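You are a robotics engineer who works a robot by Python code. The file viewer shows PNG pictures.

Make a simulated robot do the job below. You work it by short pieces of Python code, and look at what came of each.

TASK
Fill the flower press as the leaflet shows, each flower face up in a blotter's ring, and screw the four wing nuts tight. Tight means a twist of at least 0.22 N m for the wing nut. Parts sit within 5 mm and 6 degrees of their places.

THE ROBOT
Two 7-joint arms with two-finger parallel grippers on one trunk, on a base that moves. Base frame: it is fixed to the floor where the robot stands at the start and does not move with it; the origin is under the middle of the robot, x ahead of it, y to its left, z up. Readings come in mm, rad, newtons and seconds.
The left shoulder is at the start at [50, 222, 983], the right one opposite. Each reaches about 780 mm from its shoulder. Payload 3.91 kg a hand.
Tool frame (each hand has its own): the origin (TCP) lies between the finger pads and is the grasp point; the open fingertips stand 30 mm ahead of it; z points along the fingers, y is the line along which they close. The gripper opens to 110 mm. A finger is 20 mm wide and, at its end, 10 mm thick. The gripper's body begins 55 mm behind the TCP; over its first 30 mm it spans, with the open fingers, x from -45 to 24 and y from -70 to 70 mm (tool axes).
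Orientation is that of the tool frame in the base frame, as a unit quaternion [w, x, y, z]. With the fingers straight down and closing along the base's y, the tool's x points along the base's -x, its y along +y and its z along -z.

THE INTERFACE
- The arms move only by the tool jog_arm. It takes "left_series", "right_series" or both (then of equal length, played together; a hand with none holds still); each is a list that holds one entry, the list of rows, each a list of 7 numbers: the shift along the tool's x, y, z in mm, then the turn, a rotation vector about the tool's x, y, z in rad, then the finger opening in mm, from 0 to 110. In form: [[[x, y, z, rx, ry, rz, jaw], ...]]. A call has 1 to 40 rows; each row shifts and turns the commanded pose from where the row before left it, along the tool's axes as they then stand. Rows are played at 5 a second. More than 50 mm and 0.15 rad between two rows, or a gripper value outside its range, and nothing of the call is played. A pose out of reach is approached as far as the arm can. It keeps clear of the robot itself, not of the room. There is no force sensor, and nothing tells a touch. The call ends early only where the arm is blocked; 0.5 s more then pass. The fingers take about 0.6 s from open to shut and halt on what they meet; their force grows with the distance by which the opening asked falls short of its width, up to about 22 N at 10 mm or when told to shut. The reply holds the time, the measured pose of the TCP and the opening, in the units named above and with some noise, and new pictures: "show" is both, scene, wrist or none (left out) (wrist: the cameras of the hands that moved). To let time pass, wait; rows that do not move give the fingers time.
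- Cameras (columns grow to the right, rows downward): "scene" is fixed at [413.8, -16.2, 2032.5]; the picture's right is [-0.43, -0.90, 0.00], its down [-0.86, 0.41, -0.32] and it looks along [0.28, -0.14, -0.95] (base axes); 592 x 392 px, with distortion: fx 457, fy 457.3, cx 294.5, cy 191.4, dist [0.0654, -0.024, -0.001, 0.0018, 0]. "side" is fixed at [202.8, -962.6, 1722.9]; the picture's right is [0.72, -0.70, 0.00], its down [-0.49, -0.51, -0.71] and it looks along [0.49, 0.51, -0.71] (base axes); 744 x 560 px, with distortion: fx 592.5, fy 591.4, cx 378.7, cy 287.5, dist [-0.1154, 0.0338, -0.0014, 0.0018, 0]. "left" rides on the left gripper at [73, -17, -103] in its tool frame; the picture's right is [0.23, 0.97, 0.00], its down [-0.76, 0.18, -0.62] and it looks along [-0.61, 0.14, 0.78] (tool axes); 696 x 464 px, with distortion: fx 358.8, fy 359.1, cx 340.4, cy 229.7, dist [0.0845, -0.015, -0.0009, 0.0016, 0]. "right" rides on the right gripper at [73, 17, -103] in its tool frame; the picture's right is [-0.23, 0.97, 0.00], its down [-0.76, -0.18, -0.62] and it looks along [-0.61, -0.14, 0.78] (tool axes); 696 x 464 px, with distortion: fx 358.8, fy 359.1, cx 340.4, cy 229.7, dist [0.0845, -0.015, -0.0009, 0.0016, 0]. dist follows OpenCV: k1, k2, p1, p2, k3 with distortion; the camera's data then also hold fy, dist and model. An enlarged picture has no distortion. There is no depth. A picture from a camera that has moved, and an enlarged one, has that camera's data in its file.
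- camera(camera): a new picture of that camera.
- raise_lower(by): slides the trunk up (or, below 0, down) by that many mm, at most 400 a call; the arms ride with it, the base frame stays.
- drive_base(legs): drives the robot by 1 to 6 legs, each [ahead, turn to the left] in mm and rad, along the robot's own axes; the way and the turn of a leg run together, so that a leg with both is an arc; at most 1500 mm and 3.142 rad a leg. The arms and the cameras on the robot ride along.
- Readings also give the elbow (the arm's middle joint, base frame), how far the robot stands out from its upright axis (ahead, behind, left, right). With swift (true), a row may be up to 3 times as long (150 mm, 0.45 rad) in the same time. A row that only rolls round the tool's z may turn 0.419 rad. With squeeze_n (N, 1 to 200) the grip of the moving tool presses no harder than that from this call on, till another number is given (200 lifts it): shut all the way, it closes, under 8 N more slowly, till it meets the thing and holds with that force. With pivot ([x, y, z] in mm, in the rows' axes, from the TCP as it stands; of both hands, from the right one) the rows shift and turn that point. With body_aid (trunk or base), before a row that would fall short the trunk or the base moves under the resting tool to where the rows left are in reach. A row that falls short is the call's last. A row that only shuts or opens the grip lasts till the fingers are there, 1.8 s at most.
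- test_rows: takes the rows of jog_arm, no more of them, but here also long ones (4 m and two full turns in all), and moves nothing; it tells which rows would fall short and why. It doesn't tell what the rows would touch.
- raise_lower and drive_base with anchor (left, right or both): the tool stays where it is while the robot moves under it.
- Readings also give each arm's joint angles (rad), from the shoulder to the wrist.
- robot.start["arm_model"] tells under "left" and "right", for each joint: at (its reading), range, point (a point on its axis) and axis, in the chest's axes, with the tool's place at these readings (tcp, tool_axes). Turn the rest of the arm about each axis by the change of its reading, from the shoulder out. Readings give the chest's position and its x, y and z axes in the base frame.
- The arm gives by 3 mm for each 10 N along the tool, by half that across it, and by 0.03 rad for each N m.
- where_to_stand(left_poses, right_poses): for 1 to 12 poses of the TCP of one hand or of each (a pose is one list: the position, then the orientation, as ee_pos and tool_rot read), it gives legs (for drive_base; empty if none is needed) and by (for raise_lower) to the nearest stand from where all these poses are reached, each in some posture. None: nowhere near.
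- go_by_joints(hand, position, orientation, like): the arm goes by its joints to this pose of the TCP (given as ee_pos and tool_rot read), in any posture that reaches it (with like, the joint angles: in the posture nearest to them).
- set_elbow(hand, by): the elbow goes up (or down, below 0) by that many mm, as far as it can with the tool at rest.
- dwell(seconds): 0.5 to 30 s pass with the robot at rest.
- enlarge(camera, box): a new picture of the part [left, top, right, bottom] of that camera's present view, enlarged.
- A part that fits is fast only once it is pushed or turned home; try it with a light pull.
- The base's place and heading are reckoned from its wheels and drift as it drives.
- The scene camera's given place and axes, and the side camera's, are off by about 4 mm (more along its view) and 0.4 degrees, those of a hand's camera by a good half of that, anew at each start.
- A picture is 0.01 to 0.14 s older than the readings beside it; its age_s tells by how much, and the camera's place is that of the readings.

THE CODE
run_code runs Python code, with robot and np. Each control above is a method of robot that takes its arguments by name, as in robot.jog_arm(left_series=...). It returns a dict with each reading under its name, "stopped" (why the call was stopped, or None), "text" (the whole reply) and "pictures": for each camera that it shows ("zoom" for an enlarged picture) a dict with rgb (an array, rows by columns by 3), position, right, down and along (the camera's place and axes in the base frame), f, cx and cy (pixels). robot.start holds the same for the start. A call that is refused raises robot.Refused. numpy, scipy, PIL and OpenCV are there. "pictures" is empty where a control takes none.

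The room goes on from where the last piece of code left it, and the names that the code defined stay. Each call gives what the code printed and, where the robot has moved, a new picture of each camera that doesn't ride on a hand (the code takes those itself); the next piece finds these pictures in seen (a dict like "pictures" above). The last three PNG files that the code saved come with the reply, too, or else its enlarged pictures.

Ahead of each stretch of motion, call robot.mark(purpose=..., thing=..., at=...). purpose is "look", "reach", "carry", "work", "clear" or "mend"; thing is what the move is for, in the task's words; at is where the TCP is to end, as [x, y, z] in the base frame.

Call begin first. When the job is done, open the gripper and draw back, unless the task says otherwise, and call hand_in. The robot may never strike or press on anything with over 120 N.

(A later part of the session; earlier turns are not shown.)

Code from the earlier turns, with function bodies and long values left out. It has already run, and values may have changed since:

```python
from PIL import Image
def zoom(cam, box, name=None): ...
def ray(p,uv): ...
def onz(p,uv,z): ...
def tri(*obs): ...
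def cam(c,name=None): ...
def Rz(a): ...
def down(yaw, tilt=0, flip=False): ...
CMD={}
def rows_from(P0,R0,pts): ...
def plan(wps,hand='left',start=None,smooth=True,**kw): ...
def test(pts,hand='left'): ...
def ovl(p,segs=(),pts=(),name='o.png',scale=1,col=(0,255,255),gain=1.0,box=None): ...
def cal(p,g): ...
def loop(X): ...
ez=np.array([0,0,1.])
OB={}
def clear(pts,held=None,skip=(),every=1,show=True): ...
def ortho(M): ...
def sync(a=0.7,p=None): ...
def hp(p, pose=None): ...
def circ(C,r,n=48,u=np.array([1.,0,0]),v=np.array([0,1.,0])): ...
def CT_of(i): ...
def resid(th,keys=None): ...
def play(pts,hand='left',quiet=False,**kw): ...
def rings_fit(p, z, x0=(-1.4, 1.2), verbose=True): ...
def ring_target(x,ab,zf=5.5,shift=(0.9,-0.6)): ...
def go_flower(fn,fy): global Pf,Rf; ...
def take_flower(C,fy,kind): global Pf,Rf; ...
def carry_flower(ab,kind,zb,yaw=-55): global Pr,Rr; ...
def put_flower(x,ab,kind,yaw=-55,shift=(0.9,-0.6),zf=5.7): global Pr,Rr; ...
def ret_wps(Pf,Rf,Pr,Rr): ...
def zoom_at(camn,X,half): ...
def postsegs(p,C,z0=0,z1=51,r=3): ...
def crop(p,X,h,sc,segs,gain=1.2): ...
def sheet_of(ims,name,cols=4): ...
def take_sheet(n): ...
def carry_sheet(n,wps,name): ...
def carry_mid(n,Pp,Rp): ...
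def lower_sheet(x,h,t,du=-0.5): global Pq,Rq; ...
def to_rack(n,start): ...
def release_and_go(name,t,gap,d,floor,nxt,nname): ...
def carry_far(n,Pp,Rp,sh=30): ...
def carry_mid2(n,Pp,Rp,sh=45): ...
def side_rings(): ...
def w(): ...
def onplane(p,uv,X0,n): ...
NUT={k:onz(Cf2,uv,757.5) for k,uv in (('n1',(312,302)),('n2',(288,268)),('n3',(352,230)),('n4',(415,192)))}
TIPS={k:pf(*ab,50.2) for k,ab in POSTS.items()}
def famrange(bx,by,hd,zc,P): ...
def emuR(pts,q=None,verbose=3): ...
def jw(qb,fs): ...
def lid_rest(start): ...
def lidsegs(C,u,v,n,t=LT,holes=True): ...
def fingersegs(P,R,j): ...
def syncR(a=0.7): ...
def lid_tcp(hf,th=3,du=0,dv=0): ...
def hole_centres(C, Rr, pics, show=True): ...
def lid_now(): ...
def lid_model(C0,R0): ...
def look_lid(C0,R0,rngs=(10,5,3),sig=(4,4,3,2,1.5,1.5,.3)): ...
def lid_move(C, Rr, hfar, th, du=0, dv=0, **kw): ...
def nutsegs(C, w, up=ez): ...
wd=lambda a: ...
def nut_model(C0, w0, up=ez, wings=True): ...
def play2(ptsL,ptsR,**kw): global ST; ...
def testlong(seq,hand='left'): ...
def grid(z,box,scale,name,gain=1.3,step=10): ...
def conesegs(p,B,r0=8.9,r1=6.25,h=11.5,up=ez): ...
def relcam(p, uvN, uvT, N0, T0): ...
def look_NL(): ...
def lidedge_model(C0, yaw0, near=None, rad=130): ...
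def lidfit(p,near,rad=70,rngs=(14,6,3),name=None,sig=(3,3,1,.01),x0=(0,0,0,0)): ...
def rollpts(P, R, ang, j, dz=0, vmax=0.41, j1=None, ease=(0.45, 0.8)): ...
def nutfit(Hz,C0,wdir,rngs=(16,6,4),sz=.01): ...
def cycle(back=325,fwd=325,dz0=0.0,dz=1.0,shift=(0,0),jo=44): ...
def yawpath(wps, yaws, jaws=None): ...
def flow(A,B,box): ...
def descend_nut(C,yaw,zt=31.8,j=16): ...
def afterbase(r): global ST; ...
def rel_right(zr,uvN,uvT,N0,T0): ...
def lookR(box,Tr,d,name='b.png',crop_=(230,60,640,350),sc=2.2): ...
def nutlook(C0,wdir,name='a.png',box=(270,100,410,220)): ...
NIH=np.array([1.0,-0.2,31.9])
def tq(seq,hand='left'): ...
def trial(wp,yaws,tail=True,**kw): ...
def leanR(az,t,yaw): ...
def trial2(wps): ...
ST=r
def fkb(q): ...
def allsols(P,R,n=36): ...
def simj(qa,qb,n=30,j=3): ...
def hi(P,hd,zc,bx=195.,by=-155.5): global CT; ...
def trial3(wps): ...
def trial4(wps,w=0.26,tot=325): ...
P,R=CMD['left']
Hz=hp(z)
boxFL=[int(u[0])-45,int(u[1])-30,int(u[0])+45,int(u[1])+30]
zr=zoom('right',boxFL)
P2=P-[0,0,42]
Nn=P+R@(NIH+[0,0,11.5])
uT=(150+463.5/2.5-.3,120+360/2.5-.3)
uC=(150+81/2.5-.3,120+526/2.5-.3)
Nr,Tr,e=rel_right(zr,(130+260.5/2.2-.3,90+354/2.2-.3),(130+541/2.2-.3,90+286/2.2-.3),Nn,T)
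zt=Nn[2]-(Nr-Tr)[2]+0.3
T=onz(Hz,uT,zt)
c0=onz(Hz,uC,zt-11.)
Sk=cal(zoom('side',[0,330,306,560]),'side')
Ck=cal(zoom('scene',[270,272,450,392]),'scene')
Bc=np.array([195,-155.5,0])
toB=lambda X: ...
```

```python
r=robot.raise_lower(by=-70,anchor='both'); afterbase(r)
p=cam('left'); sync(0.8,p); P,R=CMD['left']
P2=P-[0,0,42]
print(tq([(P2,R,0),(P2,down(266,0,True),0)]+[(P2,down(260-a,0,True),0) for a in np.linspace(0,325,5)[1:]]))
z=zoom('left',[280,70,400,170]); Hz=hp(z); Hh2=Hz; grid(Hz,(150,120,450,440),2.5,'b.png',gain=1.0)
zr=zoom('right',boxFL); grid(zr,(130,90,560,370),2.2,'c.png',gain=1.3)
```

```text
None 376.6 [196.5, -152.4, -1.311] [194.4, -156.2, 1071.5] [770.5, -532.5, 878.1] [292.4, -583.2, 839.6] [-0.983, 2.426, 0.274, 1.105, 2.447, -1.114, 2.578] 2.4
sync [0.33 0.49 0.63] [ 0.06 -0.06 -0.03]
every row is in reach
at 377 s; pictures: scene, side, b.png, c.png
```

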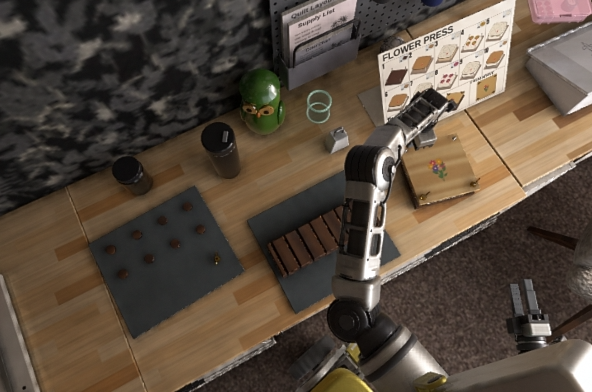

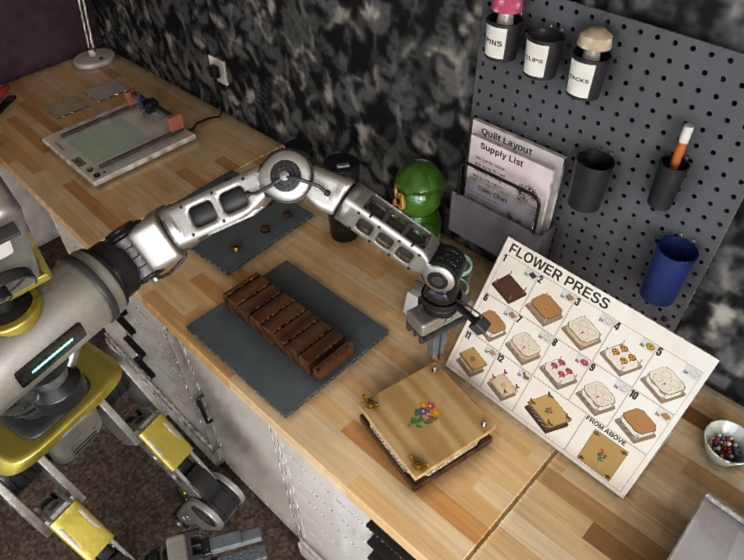

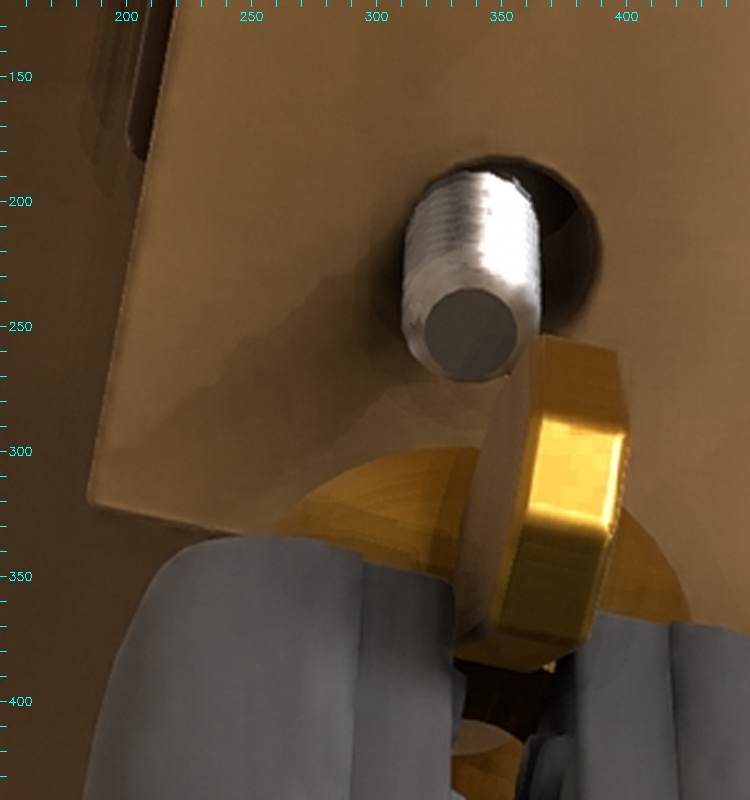

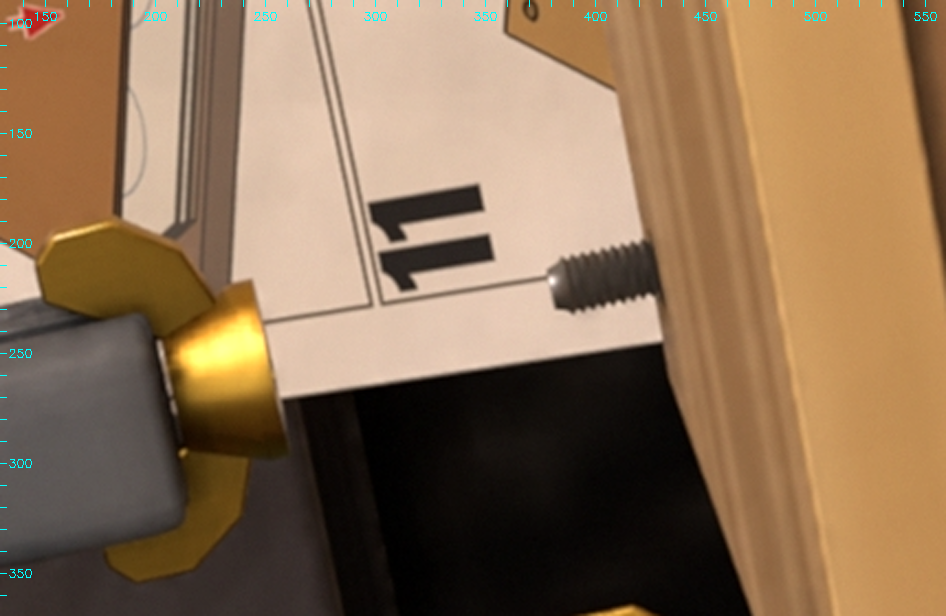

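```python
Nn=P+R@(NIH+[0,0,11.5])
uT=(150+471/2.5-.3,120+331.5/2.5-.3); uC=(150+87/2.5-.3,120+502/2.5-.3)
uTr=(130+550/2.2-.3,90+287.5/2.2-.3)
T=onz(Hz,uT,807.5); Nr,Tr,e=rel_right(zr,(130+268.5/2.2-.3,90+367.5/2.2-.3),uTr,Nn,T)
gap=(Nr-Tr)[2]; zt=Nn[2]-gap+0.3
T=onz(Hz,uT,zt); d=Nn-T; print(T,'nut-post',d,d@e)
c0=onz(Hz,uC,zt-11.); t0=T.copy(); print(c0)
d[:2]+=e[:2]*((Nr-Tr)@e-d@e)*0.5
P1=P-[d[0],d[1],gap-1.6]; Rh=down(260,0,True)
r=play(plan([(P1+[0,0,9],Rh),(P1,Rh)],v=10,acc=5)); P,R=CMD['left']
z=zoom('left',[280,90,400,190]); Hz=hp(z); grid(Hz,(100,120,450,440),2.5,'a.png',gain=1.0)
zr=zoom('right',boxFL); grid(zr,(280,150,480,290),4.5,'c.png',gain=1.3)
S=zoom_at('side',TIPS['FL']+ez*8,20); grid(S,(200,120,560,450),2,'b.png',gain=1.1)
```

```text
right: lateral dir [-0.11  0.99  0.  ] nut-post lateral 1.6600098413946727 gap 28.577597389465268
[ 770.4  -534.79  806.93] nut-post [ 0.34  1.52 28.28] 1.473847391107133
[ 787.76 -521.06  795.93]
t=377.8 P [ 770.3 -532.1  852.6] dP [-0.13  1.62  0.98] dR [ 0.22 -0.26  0.02] jaw 2.4 q [-1.06  2.4   0.35  1.09  2.38 -1.09  2.61] elb [ 666. -294. 1162.] chest z 1070.0
at 378 s; pictures: scene, side, a.png, c.png, b.png
```

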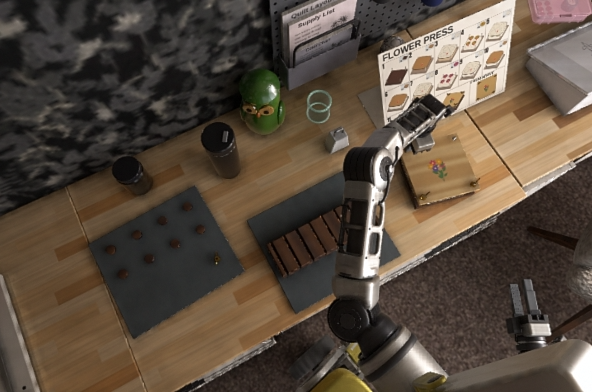

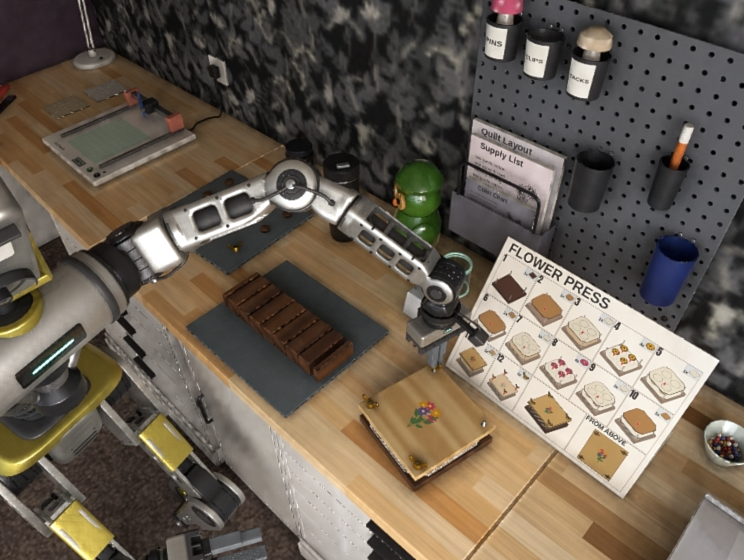

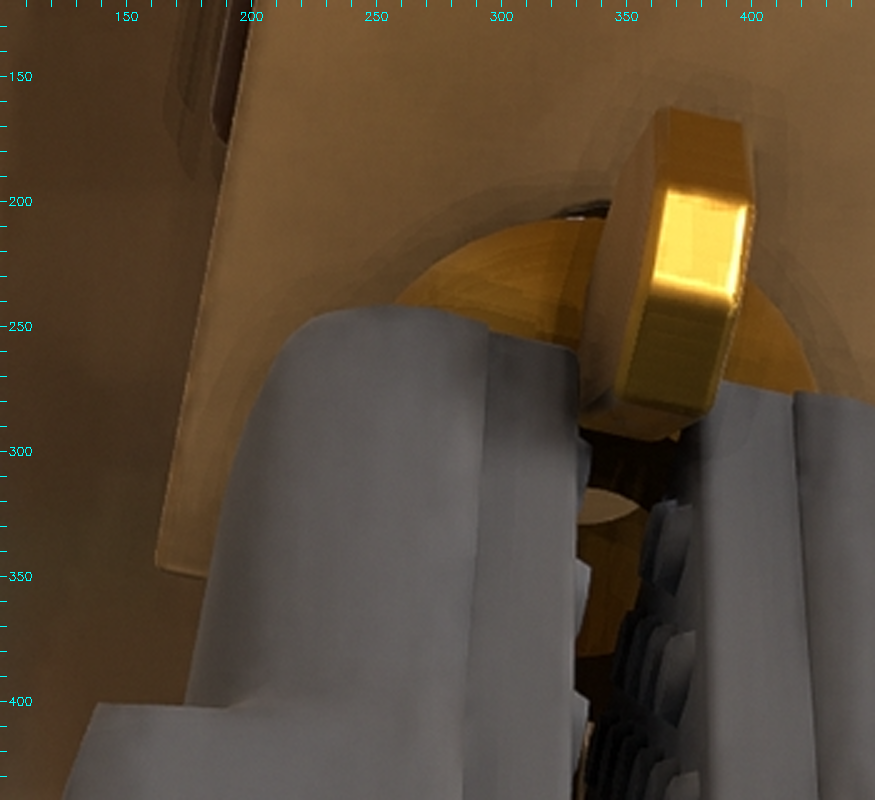

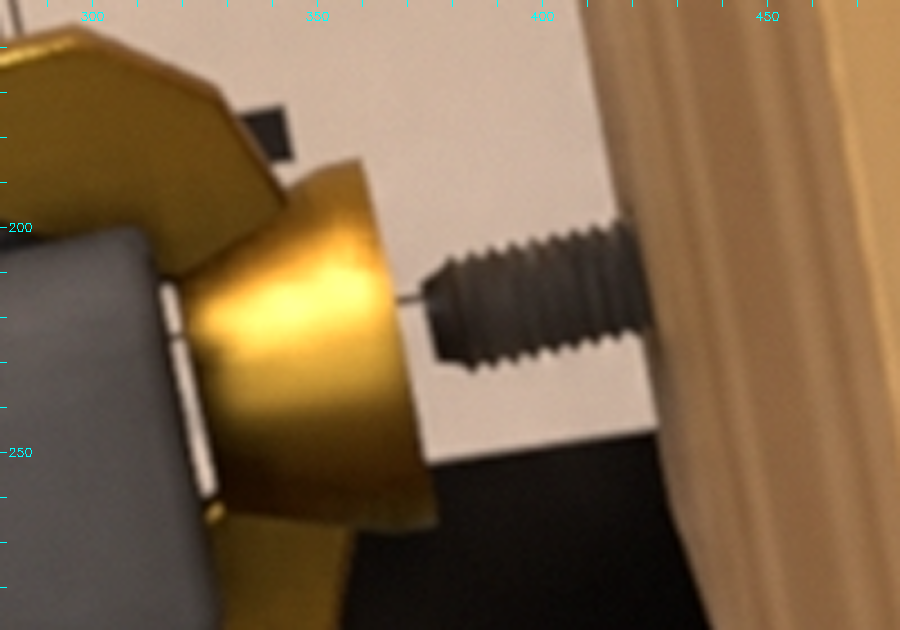

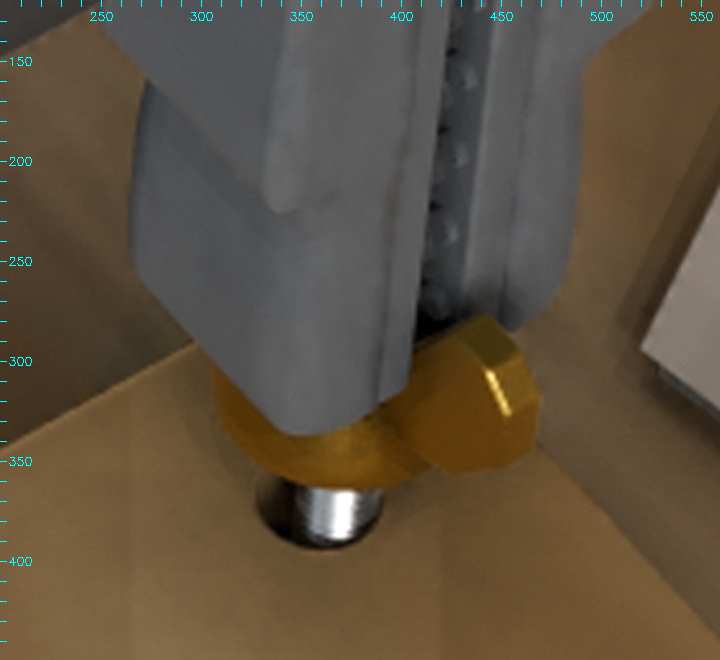

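```python
Nn=P+R@(NIH+[0,0,11.5]); zl=Nn[2]-1.35-11
c1=onz(Hz,(161.7,346.5),zl); d=Nn-(t0+c1-c0); print(d,d@e)
```

```text
[-0.17  0.47  1.35] 0.4907532792614117
at 378 s; pictures: none, as the robot has not moved
```

```python
P,R=CMD['left']; P1=P+[0.15,-0.45,0]
r=play([(P1-[0,0,1.2],R,0),(P1-[0,0,3.0],R,0)]); P,R=CMD['left']
zr=zoom('right',boxFL); grid(zr,(280,150,480,290),4.5,'c.png',gain=1.3)
```

```text
t=378.5 P [ 771.  -535.1  848.8] dP [ 0.42 -0.93  0.18] dR [ 0.22 -0.26  0.02] jaw 2.4 q [-1.07  2.4   0.36  1.08  2.38 -1.09  2.61] elb [ 663. -294. 1157.] chest z 1070.0
at 379 s; pictures: scene, side, c.png
```

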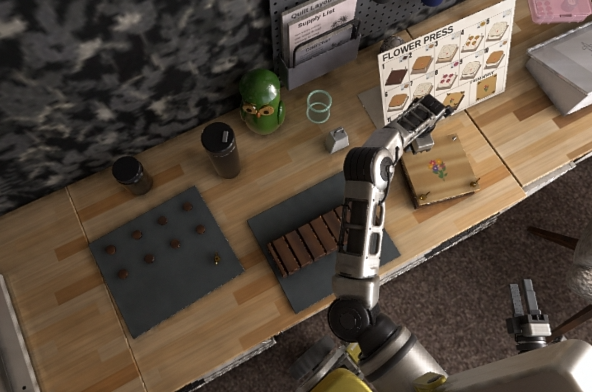

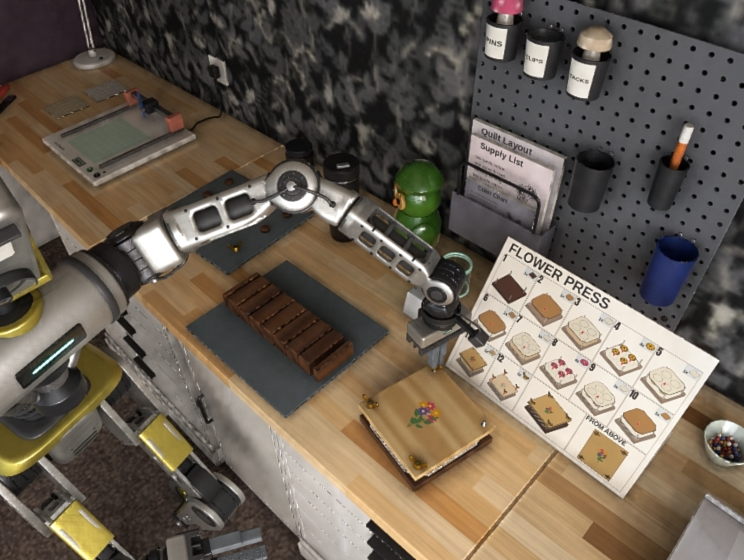

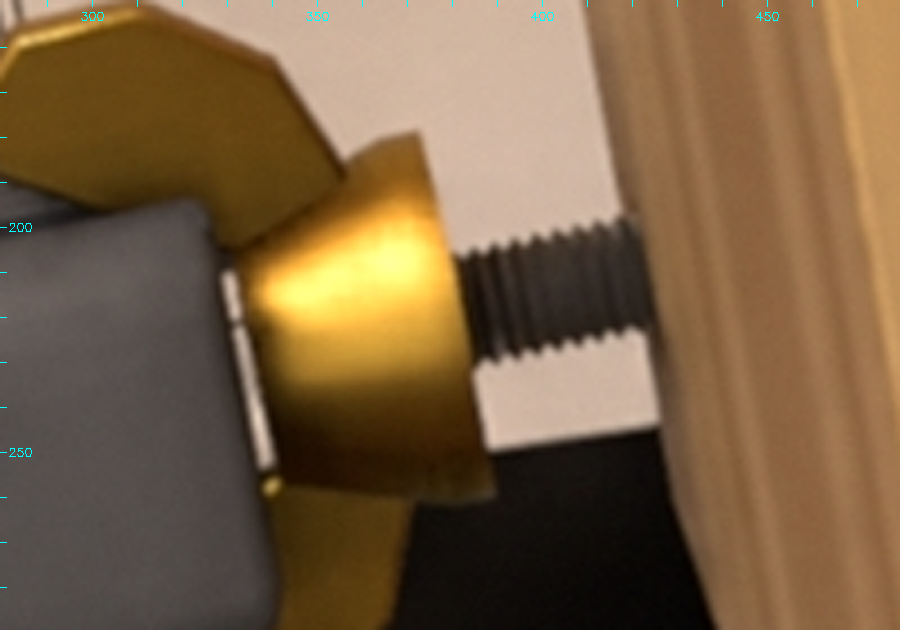

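```python
P,R=CMD['left']; off=np.array([NIH[0]+0.1,0,0]); P1=P+[0,0,-0.9]; A=P1+R@off
robot.mark(purpose='work',thing='wing nut',at=[float(v) for v in P1-[0,0,8]])
pts=[(P1,R,0)]+[(p-r@off,r,j) for p,r,j in rollpts(A,R,np.radians(314),0,dz=3.4,vmax=0.38)]
test(pts)
try: r=play(pts)
except robot.Refused as ex:
    print('refused',ex); r=play(pts,swift=True)
zr=zoom('right',boxFL); grid(zr,(280,130,500,290),4,'c.png',gain=1.3)
```

```text
17 rows: every row is in reach
t=382.3 P [ 768.  -534.1  842.9] dP [-1.74  0.27 -1.42] dR [ 0.25 -0.26 -0.16] jaw 2.4 q [-1.18  2.29  0.65  1.09  2.11 -1.18 -2.77] elb [ 682. -279. 1134.] chest z 1071.2
at 382 s; pictures: scene, side, c.png
```

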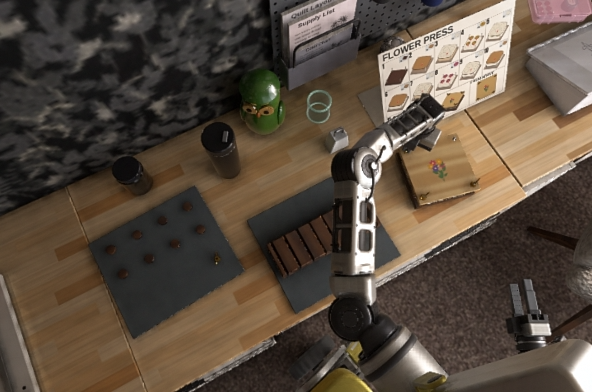

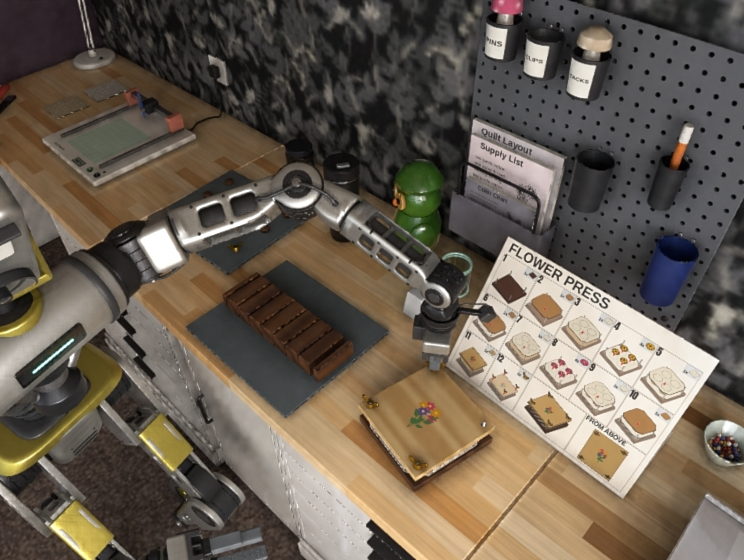

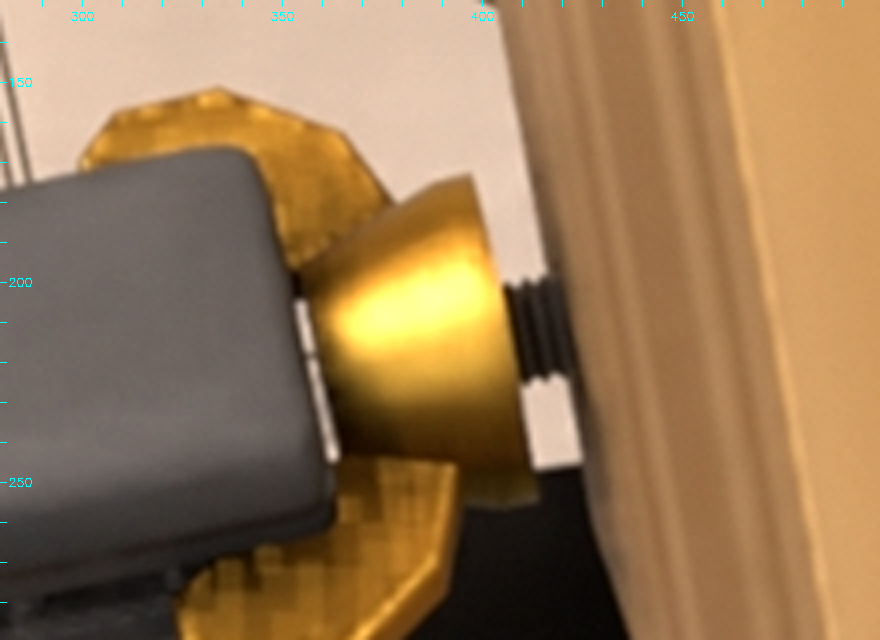

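```python
P,R=CMD['left']; sh=R@off
pts=cycle(back=325,fwd=0,dz0=0.3,shift=sh[:2])[:-1]
test(pts); r=play(pts); P,R=CMD['left']
zr=zoom('right',boxFL); grid(zr,(280,130,500,290),4,'c.png',gain=1.3)
C,Ct,Hz=nutlook(P+R@[0,0,32.5],306)
```

```text
17 rows: every row is in reach
t=386.5 P [ 770.4 -535.9  844.7] dP [ 0.01 -0.64  0.68] dR [ 0.16  0.   -0.19] jaw 44.4 q [-1.08  2.43  0.32  1.07  2.44 -1.07  2.77] elb [ 662. -298. 1160.] chest z 1069.3
fit [ 0.07  0.07 -0.93  0.  ] n [50] med 0.55
nut [ 770.46 -535.19  810.6 ] in tool [-0.07 -0.07 33.43]
at 386 s; pictures: scene, side, c.png, a.png
```

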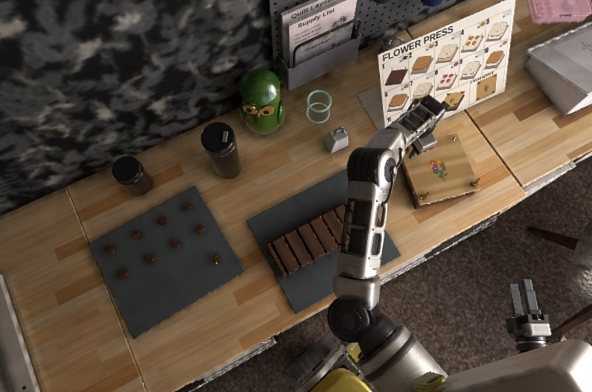

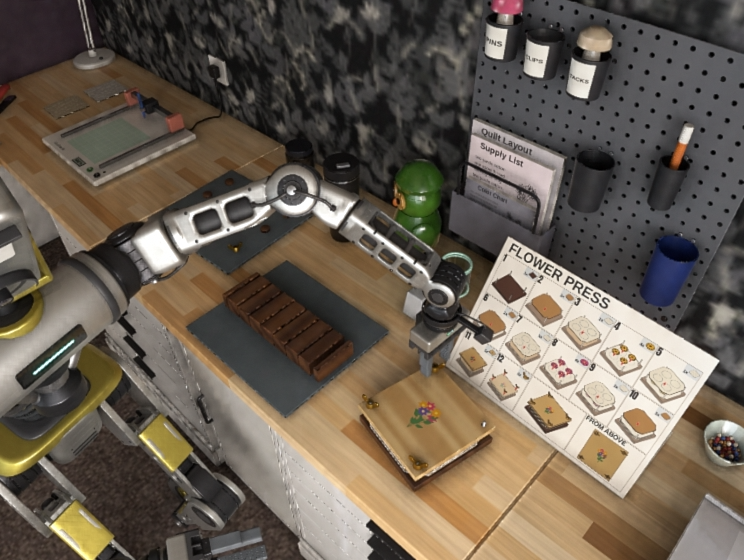

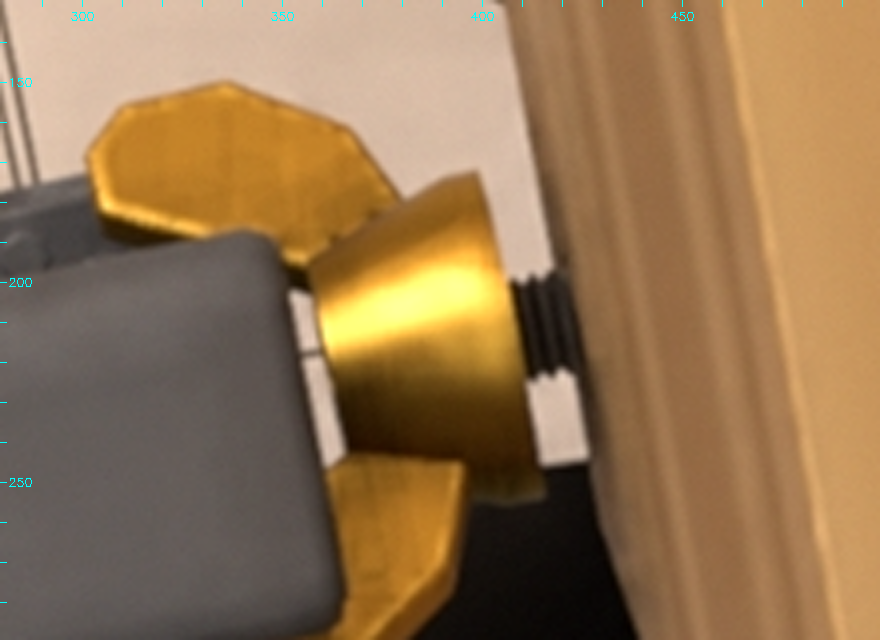

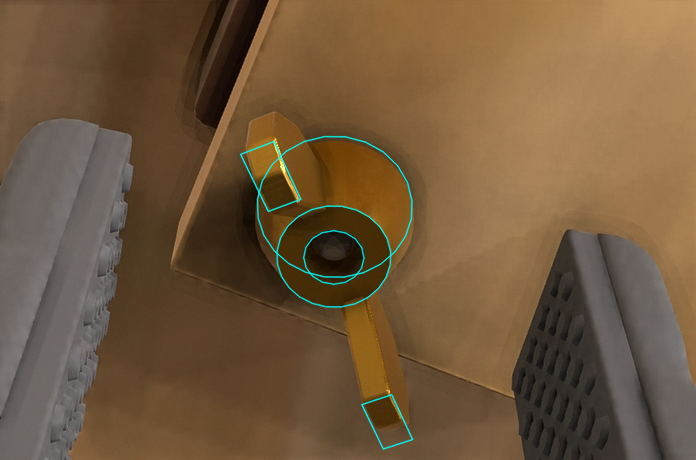

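```python
P,R=CMD['left']; P1=P+R@[Ct[0]+0.1,Ct[1]+0.1,1.6]
pts=[(P1,R,36),(P1,R,0)]+rollpts(P1,R,np.radians(325),0,dz=1.0)
r=play(pts)
zr=zoom('right',boxFL); grid(zr,(280,130,500,290),4,'a.png',gain=1.3)
pts=cycle(dz0=-0.3,dz=1.1); r=play(pts)
zr=zoom('right',boxFL); grid(zr,(280,130,500,290),4,'b.png',gain=1.3)
```

```text
t=390.7 P [ 770.7 -534.7  843.4] dP [0.34 0.59 1.98] dR [-0.05 -0.1  -0.16] jaw 2.6 q [-1.15  2.31  0.57  1.08  2.19 -1.16 -2.81] elb [ 680. -286. 1140.] chest z 1069.7
t=398.7 P [ 770.7 -535.2  842.7] dP [0.34 0.09 2.08] dR [-0.36 -0.46 -0.36] jaw 2.6 q [-1.16  2.32  0.57  1.08  2.19 -1.14 -2.81] elb [ 678. -282. 1136.] chest z 1069.6
at 399 s; pictures: scene, side, a.png, b.png
```

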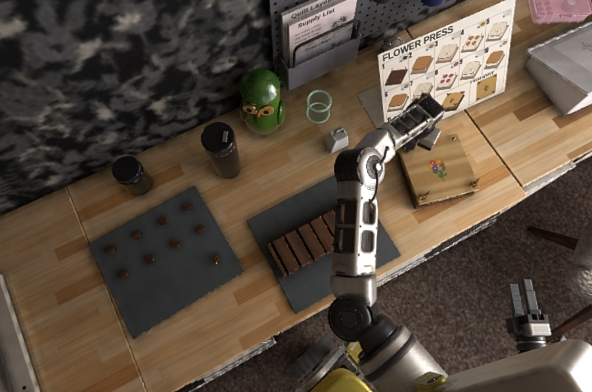

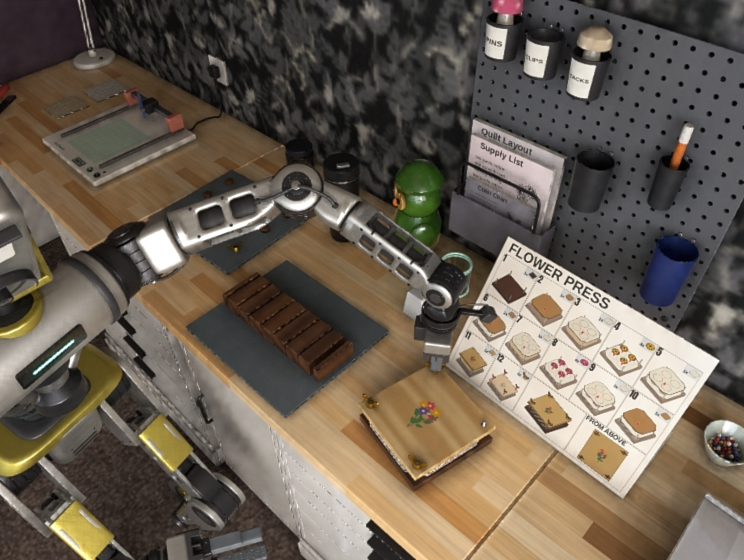

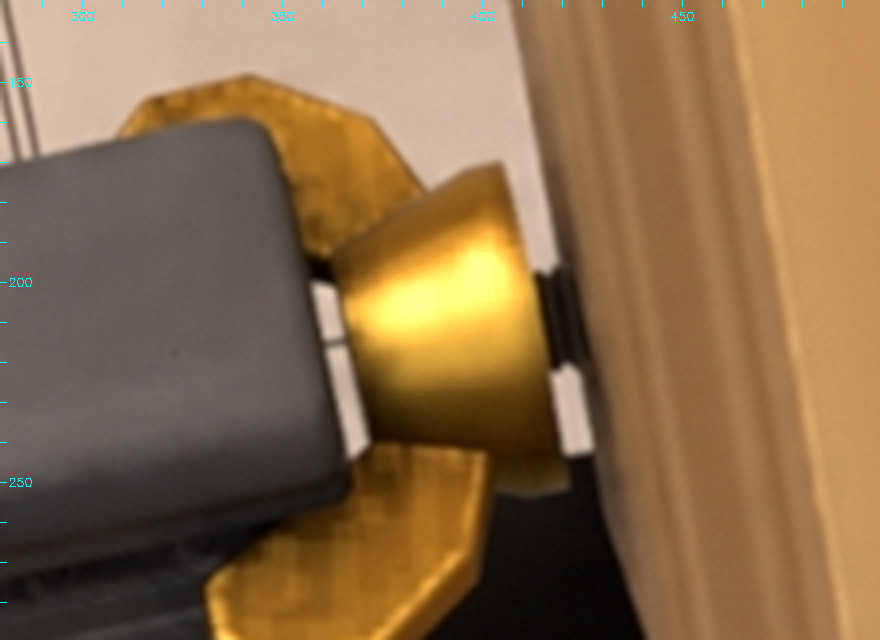

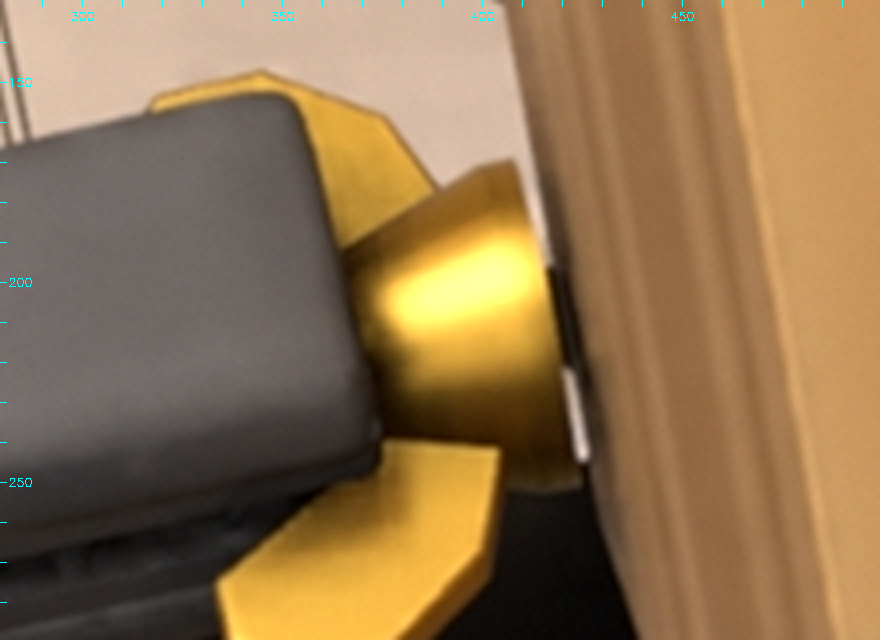

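```python
pts=cycle(dz0=-0.6,dz=1.1); r=play(pts)
zr=zoom('right',boxFL); grid(zr,(280,130,500,290),4,'b.png',gain=1.3)
P,R=CMD['left']; y0=np.degrees(np.arctan2(R[1,0],R[0,0])); print(y0)
Ph=np.array([*NUT['n4'][:2],814.])+[0,0.3,0]
for yn in(-24.2,155.8,-204.2):
    wps=yawpath([P+[0,0,22],[765,-470,880],[740,-220,885],[724,0,865],Ph+[0,-8,20],Ph],[y0+(yn-y0)*f for f in(0,.12,.5,.93,.99,1)],[26,26,24,24,24,24])
    pts=[(P,R,26)]+plan(wps,start=(P,R,26),v=46,w=0.145,acc=14); print(yn,len(pts),tq(pts),'|',tq(pts+[(Ph-[0,0,27],pts[-1][1],20)]))
```

```text
t=406.9 P [ 770.7 -534.7  840.8] dP [0.34 0.59 0.68] dR [ 0.15 -0.21 -0.  ] jaw 2.6 q [-1.18  2.31  0.6   1.07  2.17 -1.15 -2.8 ] elb [ 678. -283. 1138.] chest z 1071.1
-53.999999999999986
-24.2 18 left hand would fall short: row 15, 16, 17, 18 (row 15: joint 1, 7 at its end (1 is at the shoulder); short by 40.0 mm and 0.017 rad; another posture  | left hand would fall short: row 15, 16, 17, 18 (row 15: joint 1, 7 at its end (1 is at the shoulder); short by 40.0 mm and 0.017 rad; another posture 
155.8 30 left hand would fall short: row 24, 25, 26, 27 (row 24: joint 2 at its end (1 is at the shoulder); short by 20.0 mm and 0.14 rad; another posture of t | left hand would fall short: row 24, 25, 26, 27 (row 24: joint 2 at its end (1 is at the shoulder); short by 20.0 mm and 0.14 rad; another posture of t
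-204.2 23 left hand would fall short: row 6, 7, 8, 9, 10, 11, 12, 13, 14, 15, 16, 17, 18, 19 (row 6: joint 1, 7 at its end (1 is at the shoulder); short by 16.0 | left hand would fall short: row 6, 7, 8, 9, 10, 11, 12, 13, 14, 15, 16, 17, 18, 19 (row 6: joint 1, 7 at its end (1 is at the shoulder); short by 16.0
at 407 s; pictures: scene, side, b.png
```

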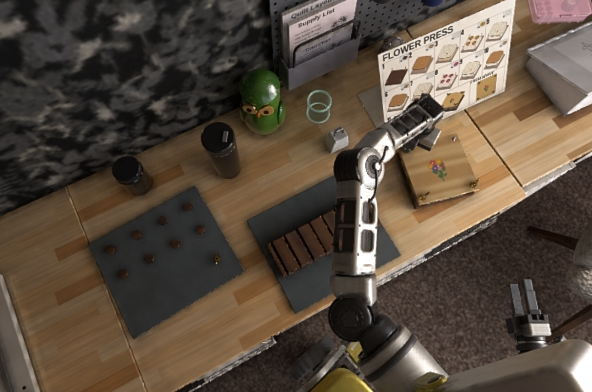

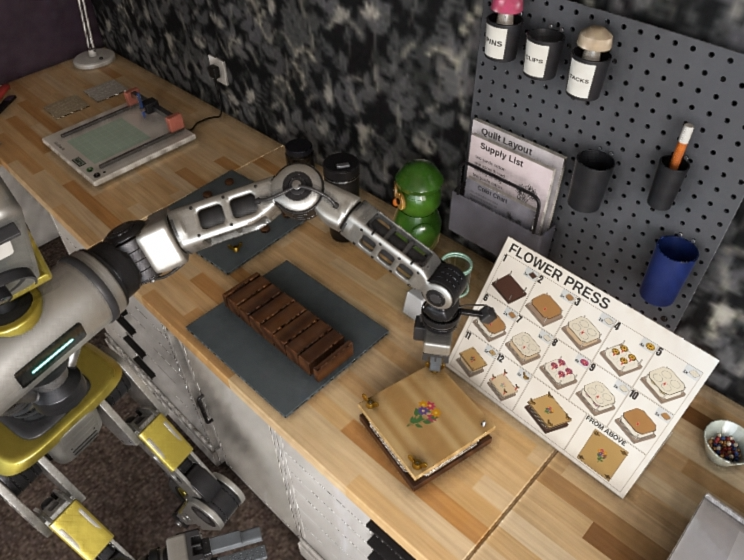

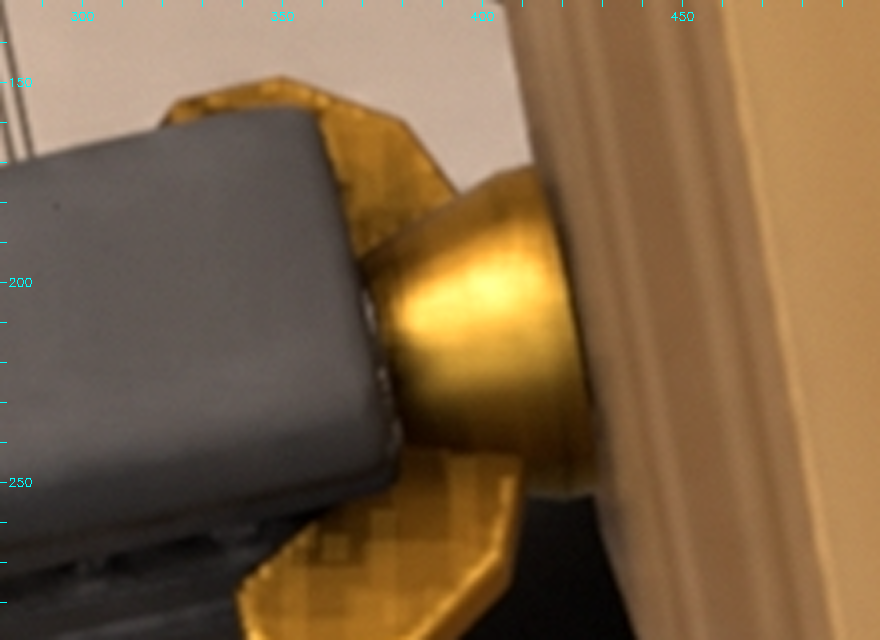

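```python
CT=CT0=(np.array(ST['chest position']),ortho(np.array(ST['chest axes']).T))
for nm,X in(('n4',[*NUT['n4'][:2],789]),('mid',[735,-200,880])):
  print(nm)
  for o in allsols(X,down(155.8,0,True),24):
    if abs(o[0])<=120: print(' ',o[0],o[1],o[2].round())
def tq2(seq):
    r=robot.test_rows(left_series=[rows_from(*CMD['left'],seq)])['text']
    return r.replace('left hand would fall short:','').replace('(1 is at the shoulder)','')[:100]
yn=155.8
for xm,zm in((640,880),(690,880),(740,850),(800,900),(850,930)):
    for az,t in((0,0),(180,25),(90,25),(270,25)):
        ys=[y0+(yn-y0)*f for f in(0,.12,.5,.9,.99,1)]
        wps=[(P+[0,0,22],R,26),(np.array([(771*3+xm)/4,-470,875]),leanR(az,t*.2,ys[1]),26),(np.array([xm,-220.,zm]),leanR(az,t,ys[2]),24),(np.array([(xm+722*2)/3,0,860]),leanR(az,t*.4,ys[3]),24),(Ph+[0,-8,18],down(ys[4],0,True),24),(Ph,down(yn,0,True),24)]
        pts=[(P,R,26)]+plan(wps,start=(P,R,26),v=46,w=0.145,acc=14); print(xm,zm,az,t,len(pts),tq2(pts+[(Ph-[0,0,27],pts[-1][1],20)]))
```

```text
n4
  -120.0 [0.68 0.83 2.17 1.82 2.09 1.82 1.26] [ 673. -192.  917.]
  -120.0 [ 0.68  0.83  2.17  1.82 -1.05 -1.82 -1.88] [ 673. -192.  917.]
  -105.0 [0.95 0.94 2.12 1.82 1.92 1.63 1.18] [ 696. -201.  968.]
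  -105.0 [ 0.95  0.94  2.12  1.82 -1.22 -1.63 -1.97] [ 696. -201.  968.]
  -90.0 [1.27 1.04 2.02 1.82 1.76 1.43 1.12] [ 711. -199. 1023.]
  -90.0 [ 1.27  1.04  2.02  1.82 -1.38 -1.43 -2.02] [ 711. -199. 1023.]
  -75.0 [1.68 1.11 1.82 1.82 1.61 1.22 1.09] [ 717. -185. 1078.]
  -75.0 [ 1.68  1.11  1.82  1.82 -1.53 -1.22 -2.05] [ 717. -185. 1078.]
  -60.0 [2.15 1.14 1.56 1.82 1.45 1.01 1.1 ] [ 713. -160. 1130.]
  -60.0 [-0.99  2.   -1.58  1.82  1.45  1.01  1.1 ] [ 713. -160. 1130.]
  -60.0 [ 2.15  1.14  1.56  1.82 -1.69 -1.01 -2.04] [ 713. -160. 1130.]
  -60.0 [-0.99  2.   -1.58  1.82 -1.69 -1.01 -2.04] [ 713. -160. 1130.]
  -45.0 [2.62 1.11 1.3  1.82 1.26 0.81 1.16] [ 701. -126. 1174.]
  -45.0 [-0.52  2.03 -1.84  1.82  1.26  0.81  1.16] [ 701. -126. 1174.]
  -45.0 [ 2.62  1.11  1.3   1.82 -1.88 -0.81 -1.98] [ 701. -126. 1174.]
  -45.0 [-0.52  2.03 -1.84  1.82 -1.88 -0.81 -1.98] [ 701. -126. 1174.]
  -30.0 [-0.13  2.11 -2.02  1.82  1.    0.62  1.3 ] [ 679.  -85. 1208.]
  -30.0 [-0.13  2.11 -2.02  1.82 -2.15 -0.62 -1.84] [ 679.  -85. 1208.]
  -15.0 [ 0.2   2.21 -2.13  1.82  0.59  0.47  1.58] [ 651.  -40. 1229.]
  -15.0 [ 0.2   2.21 -2.13  1.82 -2.55 -0.47 -1.56] [ 651.  -40. 1229.]
  0.0 [ 0.46  2.32 -2.17  1.82 -0.    0.4   2.06] [ 618.    6. 1236.]
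  15.0 [ 0.7   2.43 -2.17  1.82 -0.59  0.47  2.54] [ 582.   50. 1229.]
  15.0 [ 0.7   2.43 -2.17  1.82  2.55 -0.47 -0.6 ] [ 582.   50. 1229.]
  30.0 [ 0.91  2.54 -2.13  1.82 -1.    0.62  2.83] [ 546.   88. 1208.]
  30.0 [ 0.91  2.54 -2.13  1.82  2.15 -0.62 -0.31] [ 546.   88. 1208.]
  120.0 [-1.    0.22  1.57  1.82 -2.09  1.82  2.86] [441. 109. 917.]
  120.0 [-1.    0.22  1.57  1.82  1.05 -1.82 -0.28] [441. 109. 917.]
mid
  -105.0 [1.34 0.11 1.46 2.13 1.7  1.8  1.81] [ 546. -409. 1007.]
  -105.0 [ 1.34  0.11  1.46  2.13 -1.44 -1.8  -1.33] [ 546. -409. 1007.]
  -90.0 [1.57 0.1  1.57 2.13 1.57 1.57 1.8 ] [ 545. -417. 1071.]
  -90.0 [ 1.57  0.1   1.57  2.13 -1.57 -1.57 -1.34] [ 545. -417. 1071.]
  -75.0 [1.8  0.11 1.68 2.13 1.45 1.34 1.81] [ 547. -409. 1134.]
  -75.0 [ 1.8   0.11  1.68  2.13 -1.69 -1.34 -1.33] [ 547. -409. 1134.]
  -60.0 [2.02 0.15 1.79 2.13 1.31 1.11 1.86] [ 551. -385. 1194.]
  -60.0 [ 2.02  0.15  1.79  2.13 -1.83 -1.11 -1.28] [ 551. -385. 1194.]
  -45.0 [2.24 0.21 1.88 2.13 1.14 0.89 1.95] [ 558. -346. 1245.]
  -45.0 [ 2.24  0.21  1.88  2.13 -2.   -0.89 -1.19] [ 558. -346. 1245.]
  -30.0 [2.46 0.29 1.96 2.13 0.9  0.69 2.12] [ 567. -296. 1284.]
  -30.0 [ 2.46  0.29  1.96  2.13 -2.24 -0.69 -1.02] [ 567. -296. 1284.]
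  -15.0 [2.68 0.38 2.02 2.13 0.53 0.54 2.42] [ 577. -237. 1309.]
  -15.0 [ 2.68  0.38  2.02  2.13 -2.61 -0.54 -0.72] [ 577. -237. 1309.]
  0.0 [ 2.9   0.48  2.06  2.13 -0.    0.47  2.89] [ 588. -175. 1317.]
  15.0 [-0.01  2.55 -1.06  2.13 -0.53  0.54 -2.93] [ 599. -112. 1309.]
  15.0 [-0.01  2.55 -1.06  2.13  2.61 -0.54  0.21] [ 599. -112. 1309.]
  30.0 [ 0.23  2.44 -1.08  2.13 -0.9   0.69 -2.62] [ 609.  -53. 1284.]
  30.0 [ 0.23  2.44 -1.08  2.13  2.24 -0.69  0.52] [ 609.  -53. 1284.]
  45.0 [ 0.51  2.34 -1.13  2.13 -1.14  0.89 -2.45] [ 617.   -3. 1245.]
  45.0 [ 0.51  2.34 -1.13  2.13  2.   -0.89  0.69] [ 617.   -3. 1245.]
  60.0 [ 0.82  2.26 -1.24  2.13 -1.31  1.11 -2.36] [ 624.   36. 1194.]
  60.0 [ 0.82  2.26 -1.24  2.13  1.83 -1.11  0.78] [ 624.   36. 1194.]
  75.0 [ 1.18  2.2  -1.39  2.13 -1.45  1.34 -2.31] [ 627.   60. 1134.]
  75.0 [ 1.18  2.2  -1.39  2.13  1.69 -1.34  0.83] [ 627.   60. 1134.]
  90.0 [ 1.57  2.18 -1.58  2.13 -1.57  1.57 -2.3 ] [ 629.   68. 1070.]
  90.0 [ 1.57  2.18 -1.58  2.13  1.57 -1.57  0.84] [ 629.   68. 1070.]
  105.0 [ 1.96  2.2  -1.76  2.13 -1.7   1.8  -2.32] [ 627.   60. 1007.]
  105.0 [ 1.96  2.2  -1.76  2.13  1.44 -1.8   0.83] [ 627.   60. 1007.]
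640 880 0 0 30  row 21, 22, 23, 24, 25, 26 (row 21: joint 2 at its end ; short by 20.0 mm and 0.14 rad; another pos
640 880 180 25 30  row 13, 14, 15, 16 (row 13: joint 4 at its end ; short by 11.0 mm and 0.052 rad; another posture of
640 880 90 25 30  row 16, 17, 18, 19, 20, 21, 22 (row 16: joint 2, 4 at its end ; short by 8.0 mm and 0.052 rad; anot
640 880 270 25 30  row 24, 25, 26, 27 (row 24: joint 2 at its end ; short by 25.0 mm and 0.14 rad; another posture of 
690 880 0 0 30  row 22, 23, 24, 25, 26 (row 22: joint 2 at its end ; short by 13.0 mm and 0.087 rad; another postur
690 880 180 25 30  row 15, 16, 24, 25, 26 (row 15: joint 4 at its end ; short by 15.0 mm and 0.087 rad; another postur
690 880 90 25 30  row 18, 19, 20, 21, 22 (row 18: joint 2 at its end ; short by 19.0 mm and 0.122 rad; another postur
690 880 270 25 30  row 25, 26 (row 25: joint 2 at its end ; short by 21.0 mm and 0.122 rad; another posture of the arm
740 850 0 0 30 every row is in reach
740 850 180 25 30  row 22, 23, 24, 25, 26 (row 22: joint 2 at its end ; short by 4.0 mm and 0.017 rad; another posture
740 850 90 25 30  row 24 (row 24: joint 2, 5 at its end ; short by 23.0 mm and 0.14 rad; another posture of the arm r
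740 850 270 25 30 every row is in reach
800 900 0 0 30 every row is in reach
800 900 180 25 30  row 23, 24, 25, 26, 27 (row 23: joint 2 at its end ; short by 13.0 mm and 0.07 rad; another posture
800 900 90 25 30 every row is in reach
800 900 270 25 30 every row is in reach
850 930 0 0 30 every row is in reach
850 930 180 25 30 every row is in reach
850 930 90 25 30 every row is in reach
850 930 270 25 30 every row is in reach
at 407 s; pictures: scene, side
```

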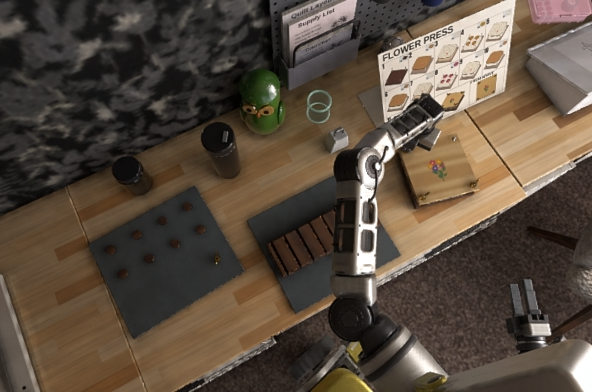

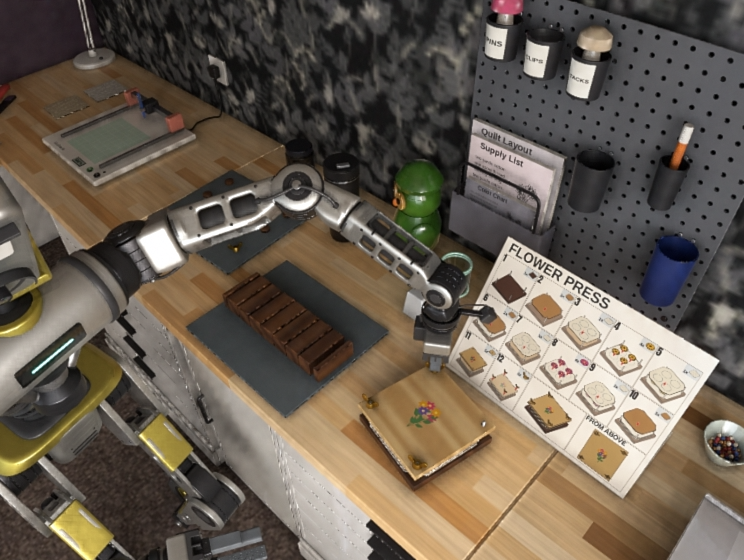

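```python
for xm,zm in((775,870),(760,860),(800,900)):
    ys=[y0+(yn-y0)*f for f in(0,.12,.5,.9,.99,1)]
    wps=[(P+[0,0,22],R,26),(np.array([(771*3+xm)/4,-470,875]),down(ys[1],0,True),26),(np.array([xm,-220.,zm]),down(ys[2],0,True),24),(np.array([(xm+722*2)/3,0,855]),down(ys[3],0,True),24),(Ph+[0,-8,16],down(ys[4],0,True),24),(Ph,down(yn,0,True),24)]
    pts=[(P,R,26)]+plan(wps,start=(P,R,26),v=46,w=0.145,acc=14); a,b=tq2(pts),tq2(pts+[(Ph-[0,0,27],pts[-1][1],20)]); print(xm,zm,len(pts),a,b); cl=clear(pts)
    if 'every' in a and 'every' in b: break
else: raise RuntimeError('none')
assert min(v[0] for k,v in cl.items())>30
robot.mark(purpose='reach',thing='wing nut',at=[float(Ph[0]),float(Ph[1]),789.0])
r=play(pts)
p=cam('left'); sync(0.7,p); P,R=CMD['left']
z=zoom('left',[270,80,410,200]); Hz=hp(z)
ovl(Hz,nutsegs(NUT['n4'],wd(155.8))+fingersegs(P,R,24),name='a.png',gain=1.6)
zr=zoom('right',[318,65,408,125]); Image.fromarray(np.clip(zr['rgb']*1.3,0,255).astype(np.uint8)).save('b.png')
print(tq2([(P-[0,0,27],R,20)]))
```

```text
775 870 30 every row is in reach every row is in reach
{('hand', 'table'): (44.3, 30)}
t=413.6 P [723.1  87.6 813.9] dP [ 0.82  1.33 -0.1 ] dR [ 0.09 -0.14  0.07] jaw 23.8 q [ 0.65  2.5  -2.12  1.84  2.58 -0.52 -0.63] elb [ 571.   43. 1244.] chest z 1069.3
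sync [ 0.93  0.44 -0.34] [ 0.03 -0.11  0.07]
every row is in reach
at 414 s; pictures: scene, side, a.png, b.png
```

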